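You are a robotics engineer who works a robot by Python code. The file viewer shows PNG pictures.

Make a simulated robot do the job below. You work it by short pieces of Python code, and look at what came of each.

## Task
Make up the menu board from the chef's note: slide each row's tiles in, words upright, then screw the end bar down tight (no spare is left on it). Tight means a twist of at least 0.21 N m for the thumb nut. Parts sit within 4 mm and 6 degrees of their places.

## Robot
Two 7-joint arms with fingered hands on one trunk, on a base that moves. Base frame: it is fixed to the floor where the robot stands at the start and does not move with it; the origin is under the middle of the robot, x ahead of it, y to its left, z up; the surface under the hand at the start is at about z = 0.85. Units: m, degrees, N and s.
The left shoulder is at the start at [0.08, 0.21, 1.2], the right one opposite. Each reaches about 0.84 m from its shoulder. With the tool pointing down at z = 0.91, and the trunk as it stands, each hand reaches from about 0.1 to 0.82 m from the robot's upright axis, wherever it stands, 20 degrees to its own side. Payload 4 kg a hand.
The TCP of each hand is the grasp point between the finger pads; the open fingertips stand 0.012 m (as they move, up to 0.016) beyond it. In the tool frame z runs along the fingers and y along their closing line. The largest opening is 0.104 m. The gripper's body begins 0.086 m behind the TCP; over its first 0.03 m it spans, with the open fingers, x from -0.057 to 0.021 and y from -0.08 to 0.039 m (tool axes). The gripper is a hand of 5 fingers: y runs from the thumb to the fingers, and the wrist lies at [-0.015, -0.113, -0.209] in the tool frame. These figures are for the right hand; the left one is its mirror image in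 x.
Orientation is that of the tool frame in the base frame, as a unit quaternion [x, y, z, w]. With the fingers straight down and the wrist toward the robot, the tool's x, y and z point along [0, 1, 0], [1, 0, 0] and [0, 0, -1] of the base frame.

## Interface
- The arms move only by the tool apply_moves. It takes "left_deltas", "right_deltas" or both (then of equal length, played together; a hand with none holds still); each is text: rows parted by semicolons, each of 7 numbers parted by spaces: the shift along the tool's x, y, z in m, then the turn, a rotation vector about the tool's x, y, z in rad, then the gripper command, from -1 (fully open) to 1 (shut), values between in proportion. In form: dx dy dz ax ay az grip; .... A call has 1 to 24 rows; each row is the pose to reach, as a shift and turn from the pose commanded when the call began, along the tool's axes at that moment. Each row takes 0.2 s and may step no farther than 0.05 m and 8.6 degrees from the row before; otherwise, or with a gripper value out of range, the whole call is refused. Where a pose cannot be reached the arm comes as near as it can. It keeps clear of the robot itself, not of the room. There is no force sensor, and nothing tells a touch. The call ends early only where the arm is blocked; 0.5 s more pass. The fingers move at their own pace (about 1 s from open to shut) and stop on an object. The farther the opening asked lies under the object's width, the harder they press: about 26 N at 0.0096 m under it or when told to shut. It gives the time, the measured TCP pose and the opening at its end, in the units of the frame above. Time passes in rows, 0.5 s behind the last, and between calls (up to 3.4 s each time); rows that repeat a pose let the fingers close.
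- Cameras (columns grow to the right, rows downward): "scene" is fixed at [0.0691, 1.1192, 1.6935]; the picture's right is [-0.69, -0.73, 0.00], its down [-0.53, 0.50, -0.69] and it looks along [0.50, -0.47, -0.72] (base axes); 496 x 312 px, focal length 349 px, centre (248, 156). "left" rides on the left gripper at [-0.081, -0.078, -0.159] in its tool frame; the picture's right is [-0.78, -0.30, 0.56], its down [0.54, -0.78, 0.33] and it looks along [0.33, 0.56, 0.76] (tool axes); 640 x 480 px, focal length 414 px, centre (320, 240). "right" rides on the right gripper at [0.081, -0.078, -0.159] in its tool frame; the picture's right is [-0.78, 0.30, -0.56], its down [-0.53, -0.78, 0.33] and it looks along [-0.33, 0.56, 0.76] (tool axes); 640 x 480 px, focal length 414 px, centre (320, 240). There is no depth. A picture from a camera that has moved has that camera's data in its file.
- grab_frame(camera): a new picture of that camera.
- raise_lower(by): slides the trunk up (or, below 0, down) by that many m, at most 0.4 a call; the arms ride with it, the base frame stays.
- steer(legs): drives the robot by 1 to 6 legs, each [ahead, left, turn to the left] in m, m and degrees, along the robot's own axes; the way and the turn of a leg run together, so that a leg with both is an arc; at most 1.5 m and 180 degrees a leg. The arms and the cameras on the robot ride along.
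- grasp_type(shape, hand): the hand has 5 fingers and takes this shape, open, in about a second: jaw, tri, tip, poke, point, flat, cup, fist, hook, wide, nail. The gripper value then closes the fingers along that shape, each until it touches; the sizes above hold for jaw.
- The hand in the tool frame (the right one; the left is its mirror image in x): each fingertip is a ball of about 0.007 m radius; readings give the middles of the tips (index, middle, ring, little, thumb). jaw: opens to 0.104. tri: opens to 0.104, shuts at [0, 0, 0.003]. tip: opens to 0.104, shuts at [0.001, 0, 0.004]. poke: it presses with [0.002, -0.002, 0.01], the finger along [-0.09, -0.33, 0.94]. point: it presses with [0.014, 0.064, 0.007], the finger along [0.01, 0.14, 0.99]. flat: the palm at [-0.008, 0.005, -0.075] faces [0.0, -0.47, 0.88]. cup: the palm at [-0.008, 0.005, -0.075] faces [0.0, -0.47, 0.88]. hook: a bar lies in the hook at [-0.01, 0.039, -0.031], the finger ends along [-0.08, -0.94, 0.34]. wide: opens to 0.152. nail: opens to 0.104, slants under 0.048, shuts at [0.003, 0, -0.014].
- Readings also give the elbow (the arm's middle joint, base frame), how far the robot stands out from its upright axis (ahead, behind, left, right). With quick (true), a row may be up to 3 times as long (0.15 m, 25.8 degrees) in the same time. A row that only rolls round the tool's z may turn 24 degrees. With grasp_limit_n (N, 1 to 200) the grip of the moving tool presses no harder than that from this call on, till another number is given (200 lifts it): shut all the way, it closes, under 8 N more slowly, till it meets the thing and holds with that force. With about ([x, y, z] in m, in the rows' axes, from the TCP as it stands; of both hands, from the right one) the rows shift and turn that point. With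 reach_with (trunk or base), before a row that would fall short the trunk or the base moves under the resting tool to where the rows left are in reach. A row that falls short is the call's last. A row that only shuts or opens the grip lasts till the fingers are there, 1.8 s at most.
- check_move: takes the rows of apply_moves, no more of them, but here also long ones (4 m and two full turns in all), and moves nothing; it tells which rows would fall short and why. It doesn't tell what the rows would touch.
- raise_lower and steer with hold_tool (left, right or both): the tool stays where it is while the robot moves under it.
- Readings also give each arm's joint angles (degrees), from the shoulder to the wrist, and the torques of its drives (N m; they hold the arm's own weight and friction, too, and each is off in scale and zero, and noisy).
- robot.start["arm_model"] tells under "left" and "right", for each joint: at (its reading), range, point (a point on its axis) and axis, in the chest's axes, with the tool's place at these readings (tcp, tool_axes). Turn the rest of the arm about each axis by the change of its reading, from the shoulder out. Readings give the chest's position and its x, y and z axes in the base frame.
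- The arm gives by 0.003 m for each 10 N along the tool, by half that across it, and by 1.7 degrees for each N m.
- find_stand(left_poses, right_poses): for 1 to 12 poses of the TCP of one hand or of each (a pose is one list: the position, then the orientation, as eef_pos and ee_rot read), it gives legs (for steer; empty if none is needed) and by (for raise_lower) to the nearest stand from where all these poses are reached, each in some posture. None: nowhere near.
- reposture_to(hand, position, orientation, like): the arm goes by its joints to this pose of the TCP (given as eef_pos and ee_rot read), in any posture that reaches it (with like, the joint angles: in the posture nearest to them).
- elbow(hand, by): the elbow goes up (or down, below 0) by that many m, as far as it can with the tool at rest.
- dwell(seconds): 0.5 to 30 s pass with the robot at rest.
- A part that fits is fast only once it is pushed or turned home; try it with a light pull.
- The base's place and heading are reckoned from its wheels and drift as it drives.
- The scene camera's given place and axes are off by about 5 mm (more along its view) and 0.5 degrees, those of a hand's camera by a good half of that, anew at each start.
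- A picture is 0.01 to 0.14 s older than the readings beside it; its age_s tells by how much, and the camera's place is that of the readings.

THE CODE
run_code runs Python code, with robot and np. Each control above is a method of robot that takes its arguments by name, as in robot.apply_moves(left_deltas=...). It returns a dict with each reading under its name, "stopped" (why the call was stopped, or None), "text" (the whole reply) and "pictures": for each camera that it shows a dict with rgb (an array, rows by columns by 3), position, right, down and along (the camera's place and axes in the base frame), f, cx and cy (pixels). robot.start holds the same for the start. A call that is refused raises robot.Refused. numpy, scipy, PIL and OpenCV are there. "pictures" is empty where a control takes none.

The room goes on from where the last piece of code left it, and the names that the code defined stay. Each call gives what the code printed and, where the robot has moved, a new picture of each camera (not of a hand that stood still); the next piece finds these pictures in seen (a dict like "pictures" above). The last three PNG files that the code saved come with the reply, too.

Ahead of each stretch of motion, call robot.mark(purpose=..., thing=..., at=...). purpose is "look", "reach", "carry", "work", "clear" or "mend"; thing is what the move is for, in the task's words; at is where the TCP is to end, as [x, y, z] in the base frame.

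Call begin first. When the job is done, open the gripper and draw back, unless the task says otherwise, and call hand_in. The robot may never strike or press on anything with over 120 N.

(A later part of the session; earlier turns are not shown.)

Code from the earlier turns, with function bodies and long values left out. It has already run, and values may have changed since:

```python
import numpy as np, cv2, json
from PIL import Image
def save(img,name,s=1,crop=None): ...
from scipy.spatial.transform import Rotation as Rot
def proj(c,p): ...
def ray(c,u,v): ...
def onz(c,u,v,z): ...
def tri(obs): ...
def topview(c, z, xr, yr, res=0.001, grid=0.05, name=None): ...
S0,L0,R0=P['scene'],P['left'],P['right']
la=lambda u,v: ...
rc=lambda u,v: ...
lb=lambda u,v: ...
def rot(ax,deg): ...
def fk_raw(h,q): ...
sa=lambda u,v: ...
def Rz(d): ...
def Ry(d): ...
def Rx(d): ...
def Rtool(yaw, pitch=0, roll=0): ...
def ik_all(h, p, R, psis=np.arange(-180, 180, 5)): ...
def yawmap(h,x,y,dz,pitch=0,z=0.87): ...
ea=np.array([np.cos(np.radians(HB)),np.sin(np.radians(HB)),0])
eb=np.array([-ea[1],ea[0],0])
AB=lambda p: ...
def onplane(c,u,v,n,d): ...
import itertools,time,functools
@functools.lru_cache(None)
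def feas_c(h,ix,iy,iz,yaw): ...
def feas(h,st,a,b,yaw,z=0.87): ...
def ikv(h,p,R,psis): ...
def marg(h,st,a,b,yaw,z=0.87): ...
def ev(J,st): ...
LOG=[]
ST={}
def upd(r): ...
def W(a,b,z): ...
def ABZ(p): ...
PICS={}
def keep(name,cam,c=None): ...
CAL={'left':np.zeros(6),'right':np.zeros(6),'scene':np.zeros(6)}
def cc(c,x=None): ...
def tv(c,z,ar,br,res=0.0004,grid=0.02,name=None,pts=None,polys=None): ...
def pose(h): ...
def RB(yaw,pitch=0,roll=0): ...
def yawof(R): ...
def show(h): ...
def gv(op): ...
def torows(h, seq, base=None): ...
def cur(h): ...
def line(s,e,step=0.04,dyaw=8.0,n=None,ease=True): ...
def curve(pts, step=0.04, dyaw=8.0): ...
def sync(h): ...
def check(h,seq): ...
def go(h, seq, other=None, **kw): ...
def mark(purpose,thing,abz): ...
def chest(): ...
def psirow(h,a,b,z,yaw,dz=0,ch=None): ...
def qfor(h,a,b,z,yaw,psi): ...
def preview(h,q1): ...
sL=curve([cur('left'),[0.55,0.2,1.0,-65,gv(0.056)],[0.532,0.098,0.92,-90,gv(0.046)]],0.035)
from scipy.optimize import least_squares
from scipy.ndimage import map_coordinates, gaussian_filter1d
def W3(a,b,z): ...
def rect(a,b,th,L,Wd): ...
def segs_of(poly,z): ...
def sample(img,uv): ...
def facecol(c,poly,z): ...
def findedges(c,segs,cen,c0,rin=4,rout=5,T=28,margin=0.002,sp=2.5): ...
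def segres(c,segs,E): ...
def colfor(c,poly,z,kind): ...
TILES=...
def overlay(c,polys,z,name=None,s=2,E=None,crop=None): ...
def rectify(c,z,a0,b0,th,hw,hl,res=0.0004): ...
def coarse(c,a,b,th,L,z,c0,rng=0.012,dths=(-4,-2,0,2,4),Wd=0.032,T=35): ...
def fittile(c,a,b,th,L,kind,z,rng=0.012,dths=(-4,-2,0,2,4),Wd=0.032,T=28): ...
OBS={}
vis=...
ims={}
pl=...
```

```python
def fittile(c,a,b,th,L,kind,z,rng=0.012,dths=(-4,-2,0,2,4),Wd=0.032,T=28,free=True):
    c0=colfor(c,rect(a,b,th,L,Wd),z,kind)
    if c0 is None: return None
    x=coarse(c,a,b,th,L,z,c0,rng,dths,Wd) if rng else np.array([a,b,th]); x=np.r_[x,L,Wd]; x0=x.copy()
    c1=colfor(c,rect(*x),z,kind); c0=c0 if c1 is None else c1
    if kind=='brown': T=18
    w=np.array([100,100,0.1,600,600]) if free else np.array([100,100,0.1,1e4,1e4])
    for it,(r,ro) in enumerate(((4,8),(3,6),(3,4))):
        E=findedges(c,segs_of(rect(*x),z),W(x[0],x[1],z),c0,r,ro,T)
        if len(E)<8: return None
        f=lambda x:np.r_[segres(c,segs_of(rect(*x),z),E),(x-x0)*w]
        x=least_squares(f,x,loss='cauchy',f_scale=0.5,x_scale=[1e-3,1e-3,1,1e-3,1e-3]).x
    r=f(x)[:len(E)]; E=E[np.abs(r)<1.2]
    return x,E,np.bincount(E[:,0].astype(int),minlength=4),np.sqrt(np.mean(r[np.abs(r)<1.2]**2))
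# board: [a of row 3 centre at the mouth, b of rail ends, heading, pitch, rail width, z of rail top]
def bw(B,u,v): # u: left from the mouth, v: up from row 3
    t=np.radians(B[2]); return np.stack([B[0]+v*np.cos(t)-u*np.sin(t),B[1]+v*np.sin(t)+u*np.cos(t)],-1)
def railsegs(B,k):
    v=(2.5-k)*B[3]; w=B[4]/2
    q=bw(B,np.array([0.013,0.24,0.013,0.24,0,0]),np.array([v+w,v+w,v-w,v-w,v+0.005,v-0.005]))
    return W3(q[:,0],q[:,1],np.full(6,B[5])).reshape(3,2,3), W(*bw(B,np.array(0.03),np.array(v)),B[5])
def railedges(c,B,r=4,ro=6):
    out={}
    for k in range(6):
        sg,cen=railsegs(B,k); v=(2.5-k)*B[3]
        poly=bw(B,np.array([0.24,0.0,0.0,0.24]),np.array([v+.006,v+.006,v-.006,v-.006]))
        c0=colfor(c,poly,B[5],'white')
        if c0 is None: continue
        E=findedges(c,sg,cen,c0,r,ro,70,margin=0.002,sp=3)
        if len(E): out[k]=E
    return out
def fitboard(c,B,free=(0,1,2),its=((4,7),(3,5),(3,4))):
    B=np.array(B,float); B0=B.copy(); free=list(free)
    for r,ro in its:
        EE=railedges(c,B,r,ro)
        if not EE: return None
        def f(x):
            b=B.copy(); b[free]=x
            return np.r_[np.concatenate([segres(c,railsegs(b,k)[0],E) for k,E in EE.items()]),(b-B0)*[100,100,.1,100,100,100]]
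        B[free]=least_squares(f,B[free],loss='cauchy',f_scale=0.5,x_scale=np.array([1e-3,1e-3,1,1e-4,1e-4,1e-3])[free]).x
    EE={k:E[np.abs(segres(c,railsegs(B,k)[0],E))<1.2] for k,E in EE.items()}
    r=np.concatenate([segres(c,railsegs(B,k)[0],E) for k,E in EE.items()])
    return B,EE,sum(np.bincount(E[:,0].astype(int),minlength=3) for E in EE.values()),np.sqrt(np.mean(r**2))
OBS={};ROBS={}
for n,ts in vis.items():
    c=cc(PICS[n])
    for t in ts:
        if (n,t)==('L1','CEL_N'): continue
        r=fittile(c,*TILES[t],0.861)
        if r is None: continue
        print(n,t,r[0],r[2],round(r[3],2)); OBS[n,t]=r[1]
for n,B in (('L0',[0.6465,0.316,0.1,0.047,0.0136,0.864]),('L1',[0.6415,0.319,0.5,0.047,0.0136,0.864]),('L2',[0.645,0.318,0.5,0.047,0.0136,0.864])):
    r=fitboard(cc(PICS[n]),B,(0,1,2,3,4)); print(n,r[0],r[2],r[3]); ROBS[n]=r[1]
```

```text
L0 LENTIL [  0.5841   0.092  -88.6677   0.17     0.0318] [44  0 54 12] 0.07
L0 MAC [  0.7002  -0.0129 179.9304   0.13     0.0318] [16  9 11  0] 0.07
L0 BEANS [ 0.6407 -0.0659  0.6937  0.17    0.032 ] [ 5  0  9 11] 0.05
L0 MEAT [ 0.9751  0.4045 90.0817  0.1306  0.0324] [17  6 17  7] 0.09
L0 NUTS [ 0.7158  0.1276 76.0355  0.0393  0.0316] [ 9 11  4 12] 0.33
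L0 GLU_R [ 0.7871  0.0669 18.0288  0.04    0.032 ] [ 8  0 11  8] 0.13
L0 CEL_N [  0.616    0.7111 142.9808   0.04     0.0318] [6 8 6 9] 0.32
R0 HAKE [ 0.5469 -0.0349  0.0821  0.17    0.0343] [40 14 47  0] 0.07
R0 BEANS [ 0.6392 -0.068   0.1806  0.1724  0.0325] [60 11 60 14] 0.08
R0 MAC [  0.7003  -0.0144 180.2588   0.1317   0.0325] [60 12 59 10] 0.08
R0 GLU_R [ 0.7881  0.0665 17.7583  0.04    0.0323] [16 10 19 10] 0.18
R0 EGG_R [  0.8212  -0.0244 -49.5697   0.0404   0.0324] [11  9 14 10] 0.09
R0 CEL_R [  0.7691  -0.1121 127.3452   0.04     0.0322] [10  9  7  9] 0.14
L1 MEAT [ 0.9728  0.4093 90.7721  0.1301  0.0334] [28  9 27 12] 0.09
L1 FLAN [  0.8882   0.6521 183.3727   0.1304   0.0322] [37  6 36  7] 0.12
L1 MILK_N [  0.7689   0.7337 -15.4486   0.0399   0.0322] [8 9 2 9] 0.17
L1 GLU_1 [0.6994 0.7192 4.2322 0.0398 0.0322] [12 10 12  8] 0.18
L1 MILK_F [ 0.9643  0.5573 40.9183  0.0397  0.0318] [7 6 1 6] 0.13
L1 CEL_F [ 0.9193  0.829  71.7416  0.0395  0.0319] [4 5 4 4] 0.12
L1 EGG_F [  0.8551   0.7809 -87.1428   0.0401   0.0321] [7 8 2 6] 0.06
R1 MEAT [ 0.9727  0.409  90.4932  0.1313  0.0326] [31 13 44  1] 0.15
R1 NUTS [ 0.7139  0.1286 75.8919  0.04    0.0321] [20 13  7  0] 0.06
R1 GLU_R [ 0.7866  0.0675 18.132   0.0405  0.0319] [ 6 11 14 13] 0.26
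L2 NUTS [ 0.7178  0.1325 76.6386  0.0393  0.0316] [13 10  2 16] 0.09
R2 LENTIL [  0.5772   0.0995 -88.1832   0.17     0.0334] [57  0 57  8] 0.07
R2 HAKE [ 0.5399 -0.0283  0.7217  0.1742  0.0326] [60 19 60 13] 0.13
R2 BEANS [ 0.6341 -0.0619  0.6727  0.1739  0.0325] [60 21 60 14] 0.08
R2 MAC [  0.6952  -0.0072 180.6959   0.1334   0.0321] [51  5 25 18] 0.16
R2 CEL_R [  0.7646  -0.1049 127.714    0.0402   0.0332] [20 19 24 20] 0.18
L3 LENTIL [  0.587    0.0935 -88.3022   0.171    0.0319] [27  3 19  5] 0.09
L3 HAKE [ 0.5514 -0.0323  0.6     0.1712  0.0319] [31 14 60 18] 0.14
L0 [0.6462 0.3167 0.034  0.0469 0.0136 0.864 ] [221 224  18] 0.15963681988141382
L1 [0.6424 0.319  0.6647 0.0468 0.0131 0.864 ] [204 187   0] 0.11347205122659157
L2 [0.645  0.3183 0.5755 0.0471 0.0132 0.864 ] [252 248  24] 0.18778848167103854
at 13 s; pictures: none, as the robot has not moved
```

```python
from scipy.sparse import lil_matrix
STAND={'L0':0,'R0':0}; CURST=1
BOARD=np.array([0.645,0.318,0.55,0.047,0.0134,0.864]); ZT=0.861; DIM=np.array([0.,0.032]); BAD=set()
def campose(n,xc,xp,xs):
    c=cc(PICS[n],xc); p=c['position']; A=np.stack([c['right'],c['down'],c['along']],1)
    piv=PICS[n].get('tcp'); piv=p if piv is None else piv
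    Rp=Rot.from_rotvec(xp[3:]).as_matrix(); p=piv+Rp@(p-piv)+xp[:3]; A=Rp@A
    if xs is not None:
        Rs=Rz(np.degrees(xs[2])); o=W(0.65,0.3,0); p=o+Rs@(p-o)+[xs[0],xs[1],0]; A=Rs@A
    c['position']=p; c['right'],c['down'],c['along']=A.T; return c
def BA(sp=0.0004,sr=np.radians(0.06),verbose=True):
    global BOARD,ZT,DIM,PPOSE,XS
    names=sorted({n for n,_ in OBS}|set(ROBS)); tl=sorted({t for _,t in OBS}); sts=sorted({STAND.get(n,1) for n in names}-{CURST})
    x0=[];sc=[];idx={}
    def add(k,v,s): idx[k]=slice(len(x0),len(x0)+len(v)); x0.extend(v); sc.extend(s)
    for h in('left','right'): add(h,CAL[h],[1e-3]*3+[3e-3]*3)
    add('B',BOARD,[1e-3,1e-3,.3,1e-4,1e-4,1e-3]); add('Z',[ZT,*DIM],[1e-3,1e-4,1e-4])
    for s in sts: add(('s',s),[0,0,0],[1e-3,1e-3,3e-3])
    for n in names: add(('p',n),[0]*6,[1e-3]*3+[3e-3]*3)
    for t in tl: add(('t',t),TILES[t][:3],[1e-3,1e-3,.3])
    x0=np.array(x0,float)
    groups=[(n,t,np.array([e for e in E if (n,t,int(e[0])) not in BAD]).reshape(-1,3)) for (n,t),E in OBS.items()]+[(n,k,E) for n,EE in ROBS.items() for k,E in EE.items()]
    groups=[g for g in groups if len(g[2])]
    wts=[1/0.3/np.sqrt(np.maximum(np.bincount(E[:,0].astype(int))[E[:,0].astype(int)]/3,1)) for _,_,E in groups]
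    def raw(x):
        cams={n:campose(n,x[idx[PICS[n]['cam']]],x[idx['p',n]],x[idx['s',STAND.get(n,1)]] if STAND.get(n,1)!=CURST else None) for n in names}
        z,dl,wd=x[idx['Z']]; B=x[idx['B']]; rs={k:railsegs(B,k)[0] for k in range(6)}; ts={t:segs_of(rect(*x[idx['t',t]],TILES[t][3]+dl,wd),z) for t in tl}
        return [segres(cams[n],ts[t] if isinstance(t,str) else rs[t],E) for n,t,E in groups]
    def f(x):
        r=[np.sign(v)*0.6*np.sqrt(np.log1p((v/0.6)**2))*w if robust else v*w for v,w in zip(raw(x),wts)]
        pr=[x[idx[h]]/([0.0025]*3+[np.radians(0.3)]*3) for h in('left','right')]+[x[idx['p',n]]/([sp]*3+[sr]*3) for n in names]
        pr+=[(x[idx['t',t]]-x0[idx['t',t]])/[0.02,0.02,10] for t in tl]
        return np.concatenate(r+pr)
    robust=False; s=least_squares(f,x0,x_scale=sc,max_nfev=8)
    robust=True; s=least_squares(f,s.x,x_scale=sc,max_nfev=15); x=s.x
    sd=np.sqrt(np.diag(np.linalg.inv(s.jac.T@s.jac)))
    for h in('left','right'):
        CAL[h]=x[idx[h]]; print(h,'mm',(CAL[h][:3]*1e3).round(1),'deg',np.degrees(CAL[h][3:]).round(2),'sd',(sd[idx[h]][:3]*1e3).round(1),np.degrees(sd[idx[h]][3:]).round(2))
    BOARD=x[idx['B']]; ZT=x[idx['Z']][0]; DIM=x[idx['Z']][1:]; print('board',BOARD,sd[idx['B']],'\nZ',x[idx['Z']],sd[idx['Z']])
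    XS={k:x[idx['s',k]] for k in sts}; print(XS); PPOSE={n:x[idx['p',n]] for n in names}
    for t in tl: TILES[t][:3]=list(x[idx['t',t]])
    if verbose:
        for n in names: print(n,(PPOSE[n][:3]*1e3).round(1),np.degrees(PPOSE[n][3:]).round(2))
        print({t:np.round(TILES[t][:3],4).tolist() for t in tl})
    for (n,t,E),r in zip(groups,raw(x)):
        for i in set(E[:,0].astype(int)):
            m=r[E[:,0]==i].mean()
            if abs(m)>0.7: print('  big',n,t,i,round(m,2),int((E[:,0]==i).sum())); BAD.add((n,t,i))
t=time.time(); BA(verbose=False); print(time.time()-t); BA()
```

```text
left mm [ 0.7 -1.6 -2.1] deg [0.24 0.2  0.23] sd [1.1 0.7 1.4] [0.06 0.06 0.05]
right mm [1.5 0.9 2.9] deg [-0.24 -0.17  0.25] sd [1.1 0.8 1.4] [0.08 0.07 0.06]
board [0.6391 0.3164 0.2407 0.0459 0.0129 0.8743] [0.0004 0.0004 0.058  0.0001 0.0001 0.0019] 
Z [ 0.8649 -0.0006  0.0318] [0.0018 0.0001 0.0001]
{0: array([-0.0014,  0.005 ,  0.0084])}
  big R0 HAKE 0 2.34 40
  big L1 MEAT 2 0.91 27
  big R2 CEL_R 0 0.74 20
19.493488788604736
left mm [ 0.8 -1.5 -2.1] deg [0.25 0.21 0.23] sd [1.1 0.7 1.4] [0.06 0.06 0.05]
right mm [1.5 0.7 2.9] deg [-0.26 -0.18  0.24] sd [1.1 0.8 1.4] [0.08 0.07 0.06]
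board [0.6391 0.3164 0.2382 0.0459 0.0129 0.8743] [0.0004 0.0004 0.058  0.0001 0.0001 0.0019] 
Z [ 0.8648 -0.0006  0.0317] [0.0018 0.0001 0.0001]
{0: array([-0.0014,  0.0051,  0.0084])}
L0 [-0.   0.1 -0.1] [-0.01  0.   -0.  ]
L1 [ 0.2  0.1 -0.5] [ 0.02  0.   -0.04]
L2 [-0.4 -0.1  0.5] [-0.03 -0.01 -0.02]
L3 [-0.  -0.2  0.2] [ 0.02 -0.02  0.04]
R0 [ 0.  -0.1 -0.3] [-0.    0.03  0.01]
R1 [ 0.1  0.1 -0.1] [ 0. -0.  0.]
R2 [0.1 0.  0.4] [-0.    0.02 -0.02]
{'BEANS': [0.6385, -0.0639, 0.2564], 'CEL_F': [0.9191, 0.8212, 71.2941], 'CEL_N': [0.6124, 0.7081, 142.9352], 'CEL_R': [0.7661, -0.1066, 127.5153], 'EGG_F': [0.855, 0.774, -87.6643], 'EGG_R': [0.817, -0.0204, -49.4285], 'FLAN': [0.8871, 0.6459, 183.0665], 'GLU_1': [0.7, 0.7139, 3.8754], 'GLU_R': [0.7845, 0.0689, 17.9407], 'HAKE': [0.5467, -0.0307, 0.2401], 'LENTIL': [0.5825, 0.0934, -88.6239], 'MAC': [0.6985, -0.0109, 180.2611], 'MEAT': [0.9698, 0.4047, 90.2983], 'MILK_F': [0.9621, 0.5511, 40.3591], 'MILK_N': [0.7691, 0.7278, -16.1742], 'NUTS': [0.7134, 0.1293, 75.7901]}
at 13 s; pictures: none, as the robot has not moved
```

```python
def cam(n): return campose(n,CAL[PICS[n]['cam']],PPOSE.get(n,np.zeros(6)),XS.get(STAND.get(n,CURST)))
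def tipview(n,crop,s=5):
    c=cam(n); R=Rot.from_quat(c['rot']).as_matrix(); im=cv2.resize(c['rgb'],None,fx=s,fy=s,interpolation=cv2.INTER_CUBIC)
    im=(255*(im/255.)**0.6).astype(np.uint8)
    for k in (0,1,4):
        p=c['tcp']+R@c['tips'][k]; u=proj(c,p)*s-0.5; rr=414*0.007/((p-c['position'])@c['along'])*s
        cv2.circle(im,tuple(np.round(u).astype(int)),int(rr),(255,0,0),1,cv2.LINE_AA)
    return im[crop[1]*s:crop[3]*s,crop[0]*s:crop[2]*s]
Image.fromarray(np.hstack([tipview('L3',(250,200,390,430)),tipview('R2',(250,200,390,430))])).save('a.png')
save(PICS['L3']['rgb'],'b.png',8,(300,240,460,380))
print(np.round(PICS['R2']['tips'],4))
```

```text
[[ 0.0092  0.0354  0.0042]
 [-0.0085  0.0349  0.0039]
 [-0.025  -0.0079 -0.0544]
 [-0.037  -0.0085 -0.0611]
 [-0.0002 -0.0368  0.0027]]
at 13 s; pictures: a.png, b.png
```

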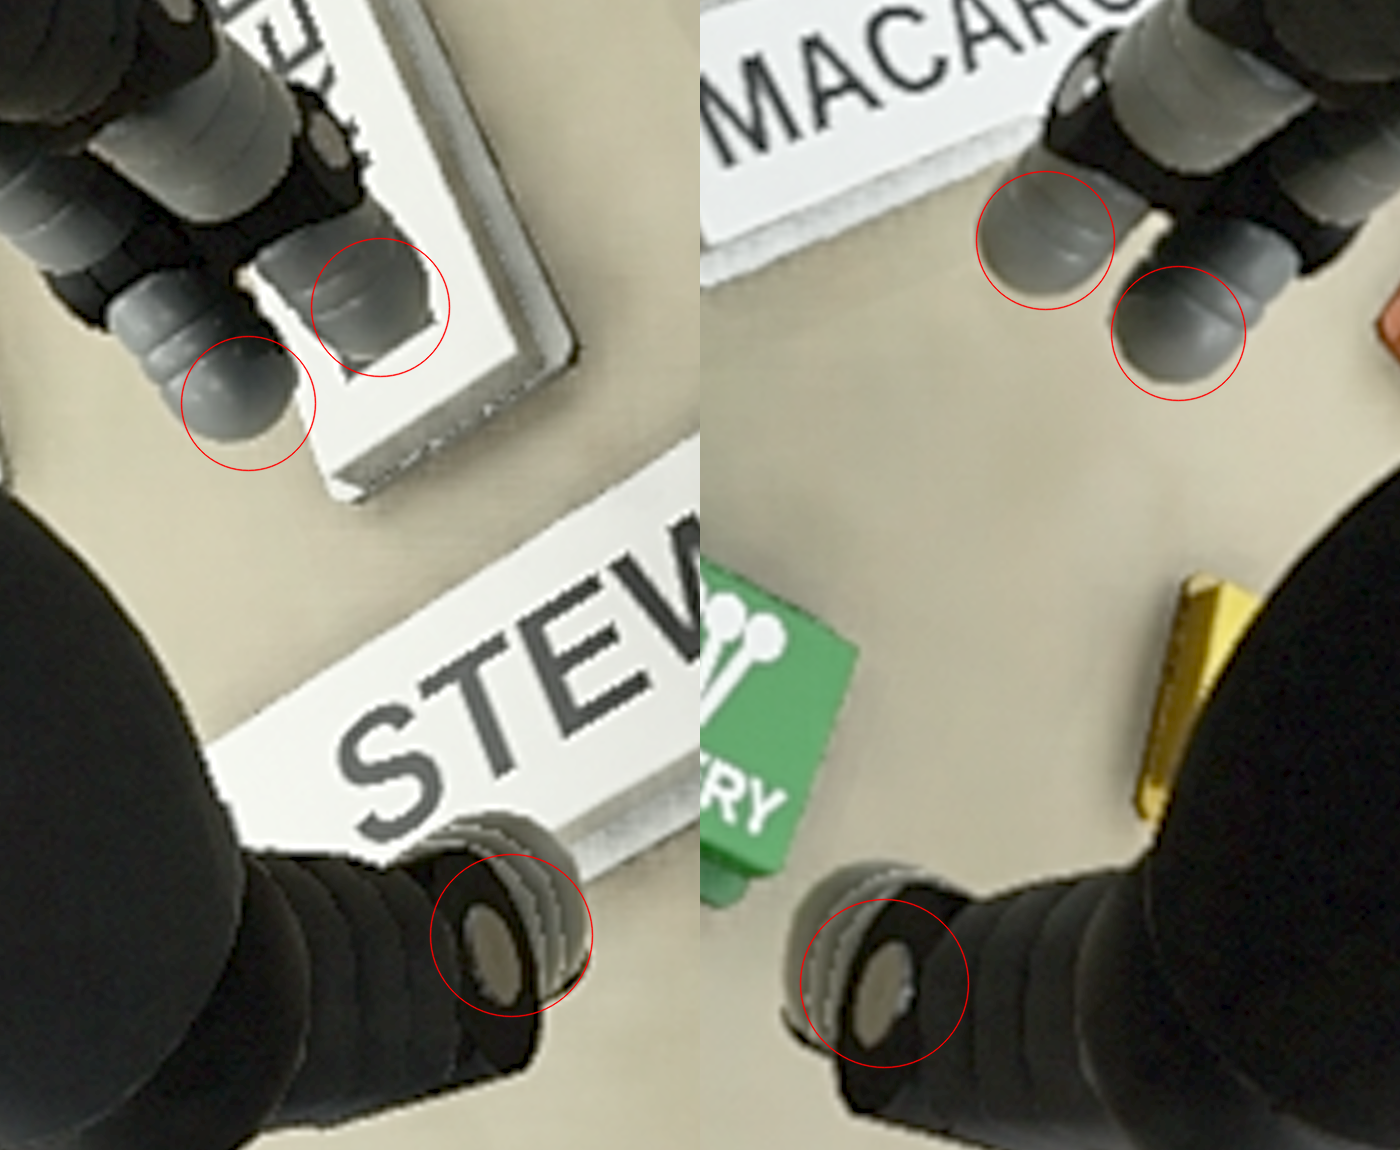

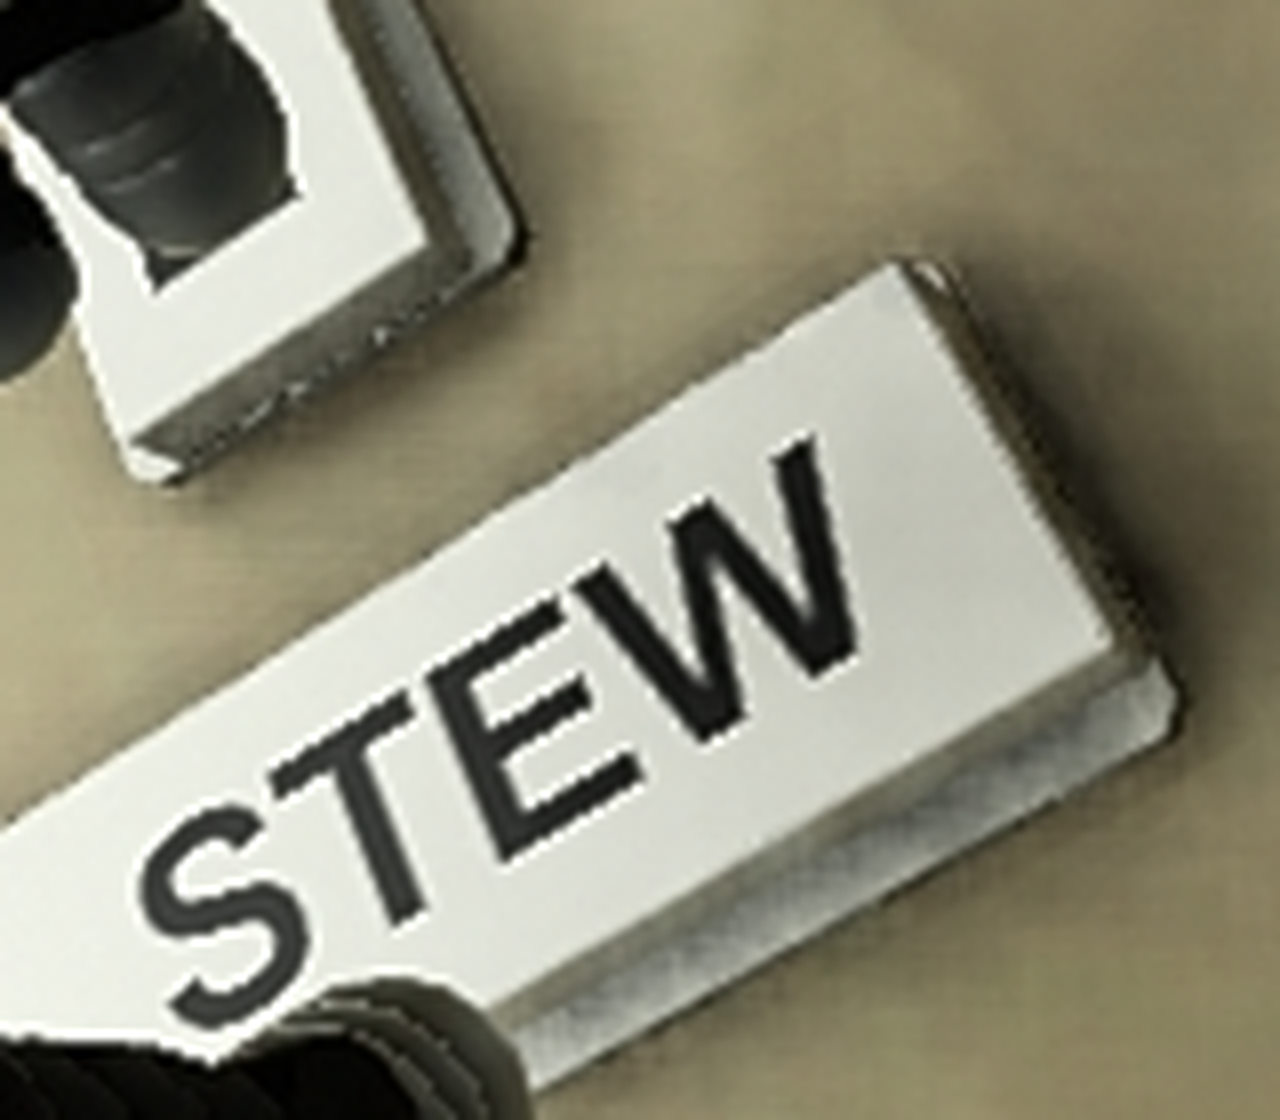

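```python
c=cam('L3'); px=lambda u,v:(300+u/8,240+v/8)
def zon(c,a,b,u,v):
    zs=np.arange(0.83,0.92,0.0001); d=np.linalg.norm(proj(c,W3(np.full_like(zs,a),np.full_like(zs,b),zs))-[u,v],axis=1); return zs[d.argmin()].round(4),d.min().round(2)
top=ABZ(onz(c,*px(1112,640),ZT)); print('corner',top,'flange top',zon(c,*top[:2],*px(1152,660)))
top2=ABZ(onz(c,*px(428,242),ZT)); print('corner',top2,'flange top',zon(c,*top2[:2],*px(470,272)))
# end face plane of LENTIL
t=np.radians(TILES['LENTIL'][2]); n=-np.sin(t)*ea+np.cos(t)*eb; d=W(*top)@n
for q in [(1112,640),(1152,660),(1172,700),(1185,712),(900,262),(935,265),(1060,450),(1050,465)]: print(q,ABZ(onplane(c,*px(*q),n,d)))
n=eb; d=W(*top2)@n
for q in [(428,242),(470,272),(510,255),(520,265),(135,440),(175,465),(300,385),(310,400)]: print(q,ABZ(onplane(c,*px(*q),n,d)))
save(PICS['R2']['rgb'],'a.png',8,(360,0,530,170))
save(PICS['L2']['rgb'],'b.png',8,(330,50,490,230))
```

```text
corner [0.4973 0.1069 0.8648] flange top (np.float64(0.8569), np.float64(0.2))
corner [0.5305 0.0537 0.8648] flange top (np.float64(0.8575), np.float64(0.72))
(1112, 640) [0.4973 0.1069 0.8648]
(1152, 660) [0.4974 0.1067 0.8564]
(1172, 700) [0.4973 0.1099 0.8571]
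(1185, 712) [0.4973 0.1105 0.8553]
(900, 262) [0.4981 0.0762 0.8653]
(935, 265) [0.4982 0.0729 0.8548]
(1060, 450) [0.4978 0.0874 0.848 ]
(1050, 465) [0.4977 0.0903 0.854 ]
(428, 242) [0.5305 0.0537 0.8648]
(470, 272) [0.531  0.0537 0.8571]
(510, 255) [0.5278 0.0537 0.8559]
(520, 265) [0.5281 0.0537 0.8536]
(135, 440) [0.561  0.0537 0.8635]
(175, 465) [0.5619 0.0537 0.8564]
(300, 385) [0.5487 0.0537 0.8564]
(310, 400) [0.5497 0.0537 0.8534]
at 13 s; pictures: a.png, b.png
```

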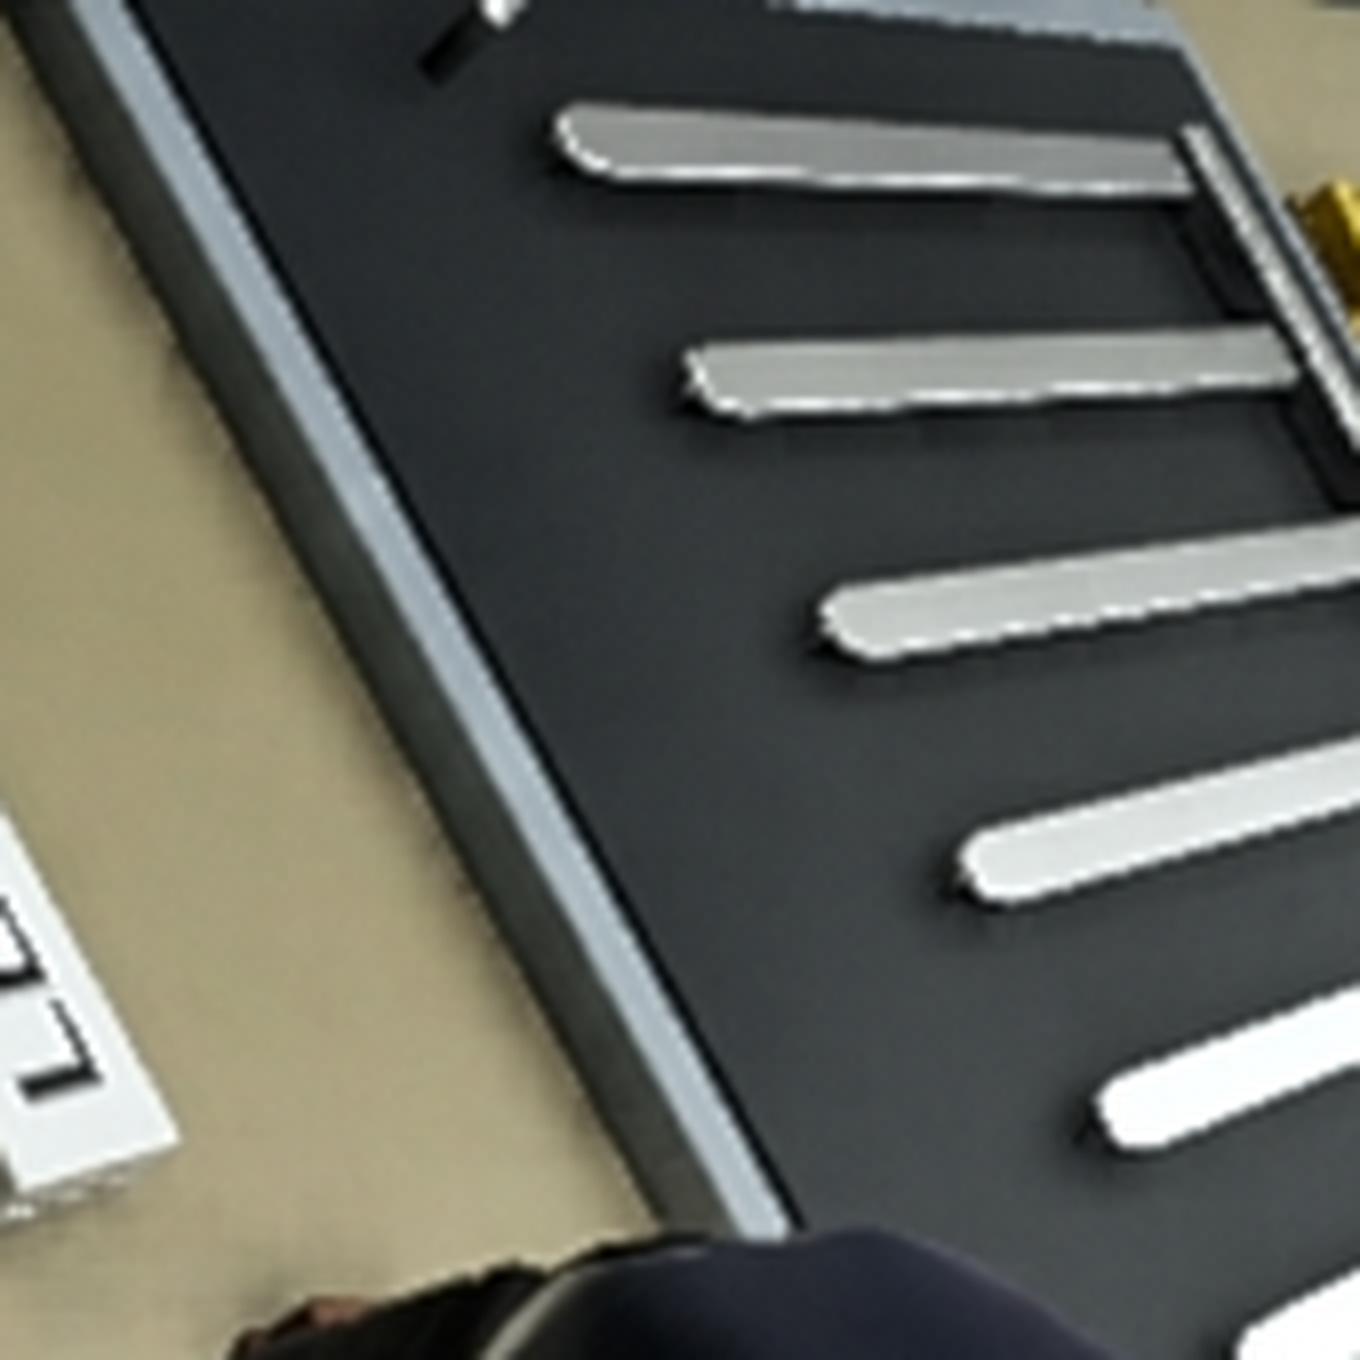

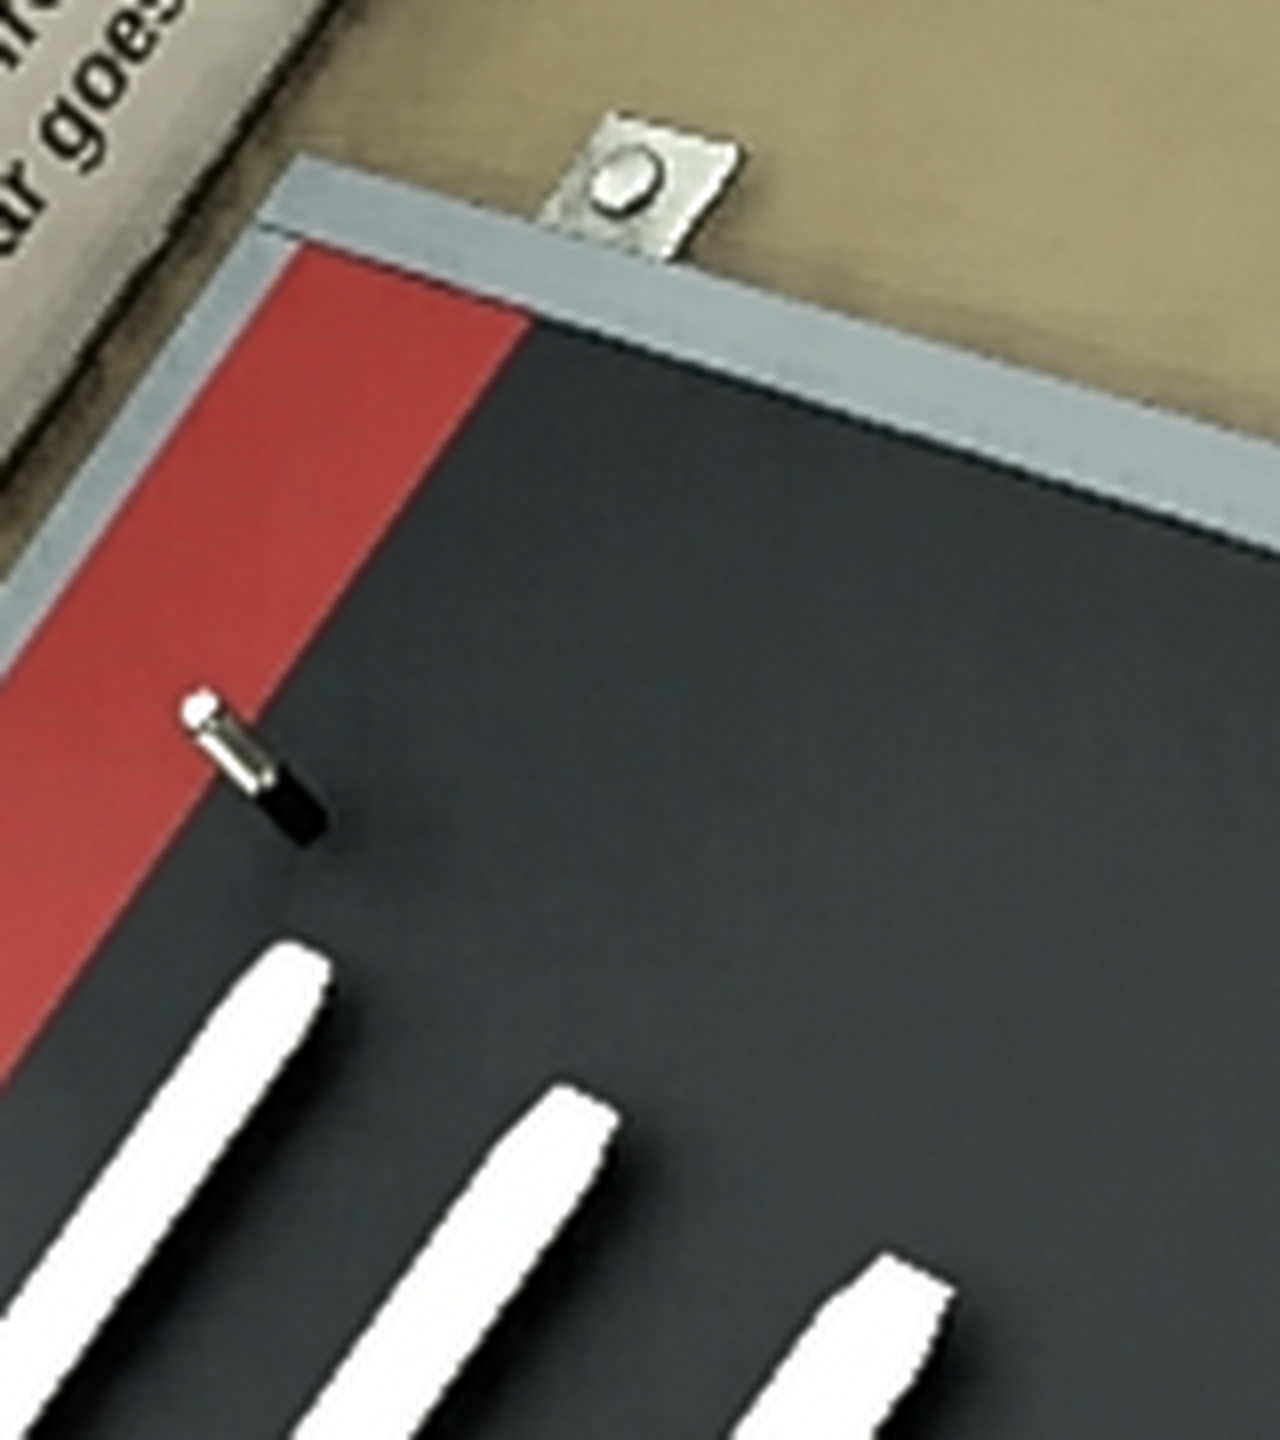

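```python
def sweep(n1,n2,a,b,hw,hl,zs=np.arange(0.85,0.885,0.0005)):
    out=[]
    for z in zs:
        g=[cv2.cvtColor(rectify(cam(n),z,a,b,0,hw,hl,0.0004)[0],cv2.COLOR_RGB2GRAY).astype(float) for n in(n1,n2)]
        g=[cv2.GaussianBlur(x,(0,0),2) for x in g]; out.append(np.corrcoef(g[0].ravel(),g[1].ravel())[0,1])
    return zs[np.argmax(out)].round(4),round(max(out),3)
print('DAY',sweep('L0','L1',0.81,0.365,0.014,0.022),sweep('L1','L2',0.81,0.365,0.014,0.022),sweep('L0','L2',0.81,0.365,0.014,0.022))
print('1 digit',sweep('L1','R2',0.80,0.55,0.014,0.05))
print('frame corner',sweep('R1','L2',0.835,0.228,0.012,0.012),sweep('R1','L0',0.835,0.228,0.012,0.012))
print('frame side',sweep('R2','L2',0.62,0.235,0.03,0.006),sweep('R1','L2',0.74,0.228,0.02,0.012))
l2=lambda u,v:(cam('L2'),330+u/8,50+v/8); l0=lambda u,v:(cam('L0'),290+u/6,130+v/6)
for nm,o in (('stud top',[l2(200,707),l0(188,95)]),('stud base',[l2(308,826),l0(254,155)])):
    p,r=tri(o); print(nm,ABZ(p),r)
c=cam('R2')
for q in [(740,1235),(650,1215),(790,1225)]: print([ABZ(onz(c,360+q[0]/8,q[1]/8,z))[1].round(4) for z in (0.853,0.865,0.866,0.868)])
c=cam('L2')
for q in [(1000,355),(1000,455),(1000,468)]: print([ABZ(onz(c,330+q[0]/8,50+q[1]/8,z))[1].round(4) for z in (0.865,0.866,0.868)])
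```

```text
DAY (np.float64(0.867), np.float64(0.989)) (np.float64(0.8665), np.float64(0.759)) (np.float64(0.868), np.float64(0.771))
1 digit (np.float64(0.867), np.float64(0.902))
frame corner (np.float64(0.865), np.float64(0.949)) (np.float64(0.8645), np.float64(0.964))
frame side (np.float64(0.854), np.float64(0.804)) (np.float64(0.866), np.float64(0.981))
stud top [0.7709 0.3016 0.8959] [array([-0., -0.]), array([0., 0.])]
stud base [0.7713 0.3018 0.8684] [array([-0.4, -0.6]), array([0.2, 0.5])]
[np.float64(0.2379), np.float64(0.2162), np.float64(0.2144), np.float64(0.2108)]
[np.float64(0.2183), np.float64(0.1976), np.float64(0.1959), np.float64(0.1924)]
[np.float64(0.2521), np.float64(0.2299), np.float64(0.228), np.float64(0.2243)]
[np.float64(0.2172), np.float64(0.2177), np.float64(0.2186)]
[np.float64(0.2284), np.float64(0.2288), np.float64(0.2297)]
[np.float64(0.2298), np.float64(0.2303), np.float64(0.2312)]
at 13 s; pictures: none, as the robot has not moved
```

```python
c=keep('R2b','right'); save(c['rgb'],'a.png',2)
g=(255*(c['rgb']/255.)**0.6).astype(np.uint8); save(g,'b.png',6,(220,0,420,160))
```

```text
at 13 s; pictures: a.png, b.png
```

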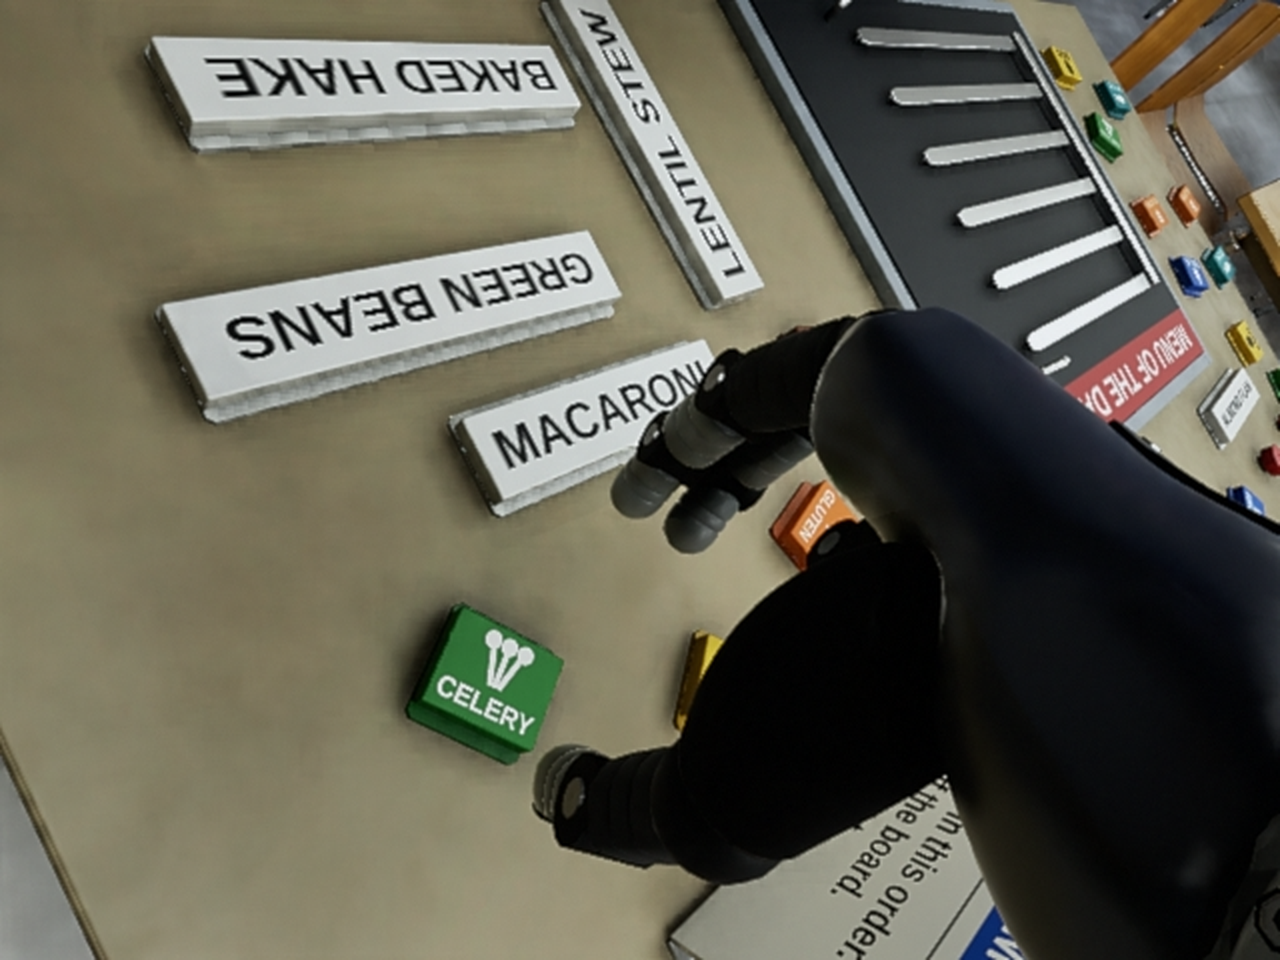

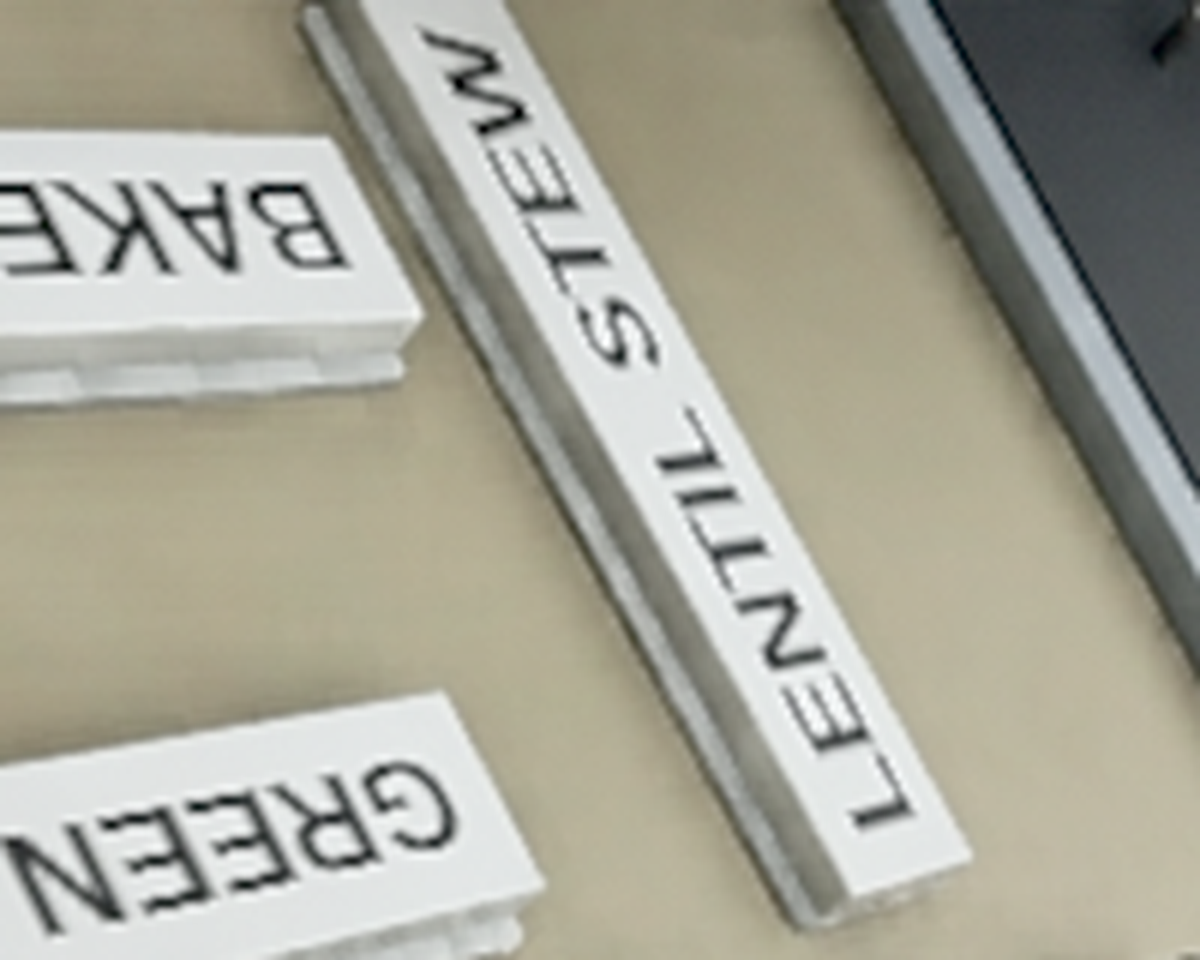

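```python
def toolpt(n,u,v,x):
    c=cam(n); R=Rot.from_quat(c['rot']).as_matrix(); p=onplane(c,u,v,R[:,0],R[:,0]@c['tcp']+x); return R.T@(p-c['tcp'])
print('tip',toolpt('R2',320,244,0.009),'DIP',toolpt('R2',327.5,216,0.016),'PIP',toolpt('R2',357.5,189,0.017),'thumb IP',toolpt('R2',286.5,397.5,0.009))
r=robot.grab_frame(camera='left'); print(list(r.keys())); print(r['text']); print(r['pictures']['left']['position'],PICS['L3']['position'])
def gripat(t,off=0.,side=0.):
    a,b,th=TILES[t][:3]; s,c=np.sin(np.radians(th)),np.cos(np.radians(th))
    return a-s*off+c*side,b+c*off+s*side,th
sync('left')
a,b,th=gripat('LENTIL',-0.055,-0.0015); print(a,b,th)
mark('reach','LENTIL STEW tile',[a,b,0.861])
g=gv(0.0435)
seq=[[a,b+0.002,0.905,th,gv(0.046)],[a,b,0.888,th,g],[a,b,0.876,th,g],[a,b,0.868,th,g],[a,b,0.863,th,g],[a,b,0.8595,th,g]]
go('left',seq); print(ST['left_fingertips'],ST['left_joint torques'],LOG[-2][1]['left_joint torques'])
keep('L4','left'); keep('R2c','right')
save((255*(PICS['R2c']['rgb']/255.)**0.6).astype(np.uint8),'a.png',8,(230,0,380,90)); save(PICS['L4']['rgb'],'b.png',4,(220,180,460,420))
```

```text
tip [0.009  0.0387 0.0053] DIP [ 0.016   0.0465 -0.007 ] PIP [ 0.017   0.0505 -0.0305] thumb IP [ 0.009  -0.0416 -0.0154]
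['stopped', 'text', 'taken', 'pictures']
taken
[0.405  0.2701 1.0781] [0.405  0.2701 1.0781]
0.5274701317207898 0.09357986229924752 -88.62392081510694
left abz [0.5279 0.0923 0.8618] yaw -88.62 tilt [ 0.2  -0.36] open 0.0432 q [37.2, 29.5, -96.1, 107.6, 44.2, -67.5, -23.4] t 14.6
   err mm [ 0.5 -1.3  2.3] yaw 0.00
[[-0.0088, 0.0284, 0.0042], [0.0092, 0.0275, 0.0046], [0.0249, -0.0066, -0.0548], [0.0368, -0.0075, -0.0604], [0.0002, -0.0306, 0.0033]] [-0.44, 4.44, 2.85, 1.43, 0.13, 0.47, -0.1] [0.48, 5.37, 4.23, 2.13, 0.32, 1.13, -0.1]
at 15 s; pictures: scene, left, a.png, b.png
```

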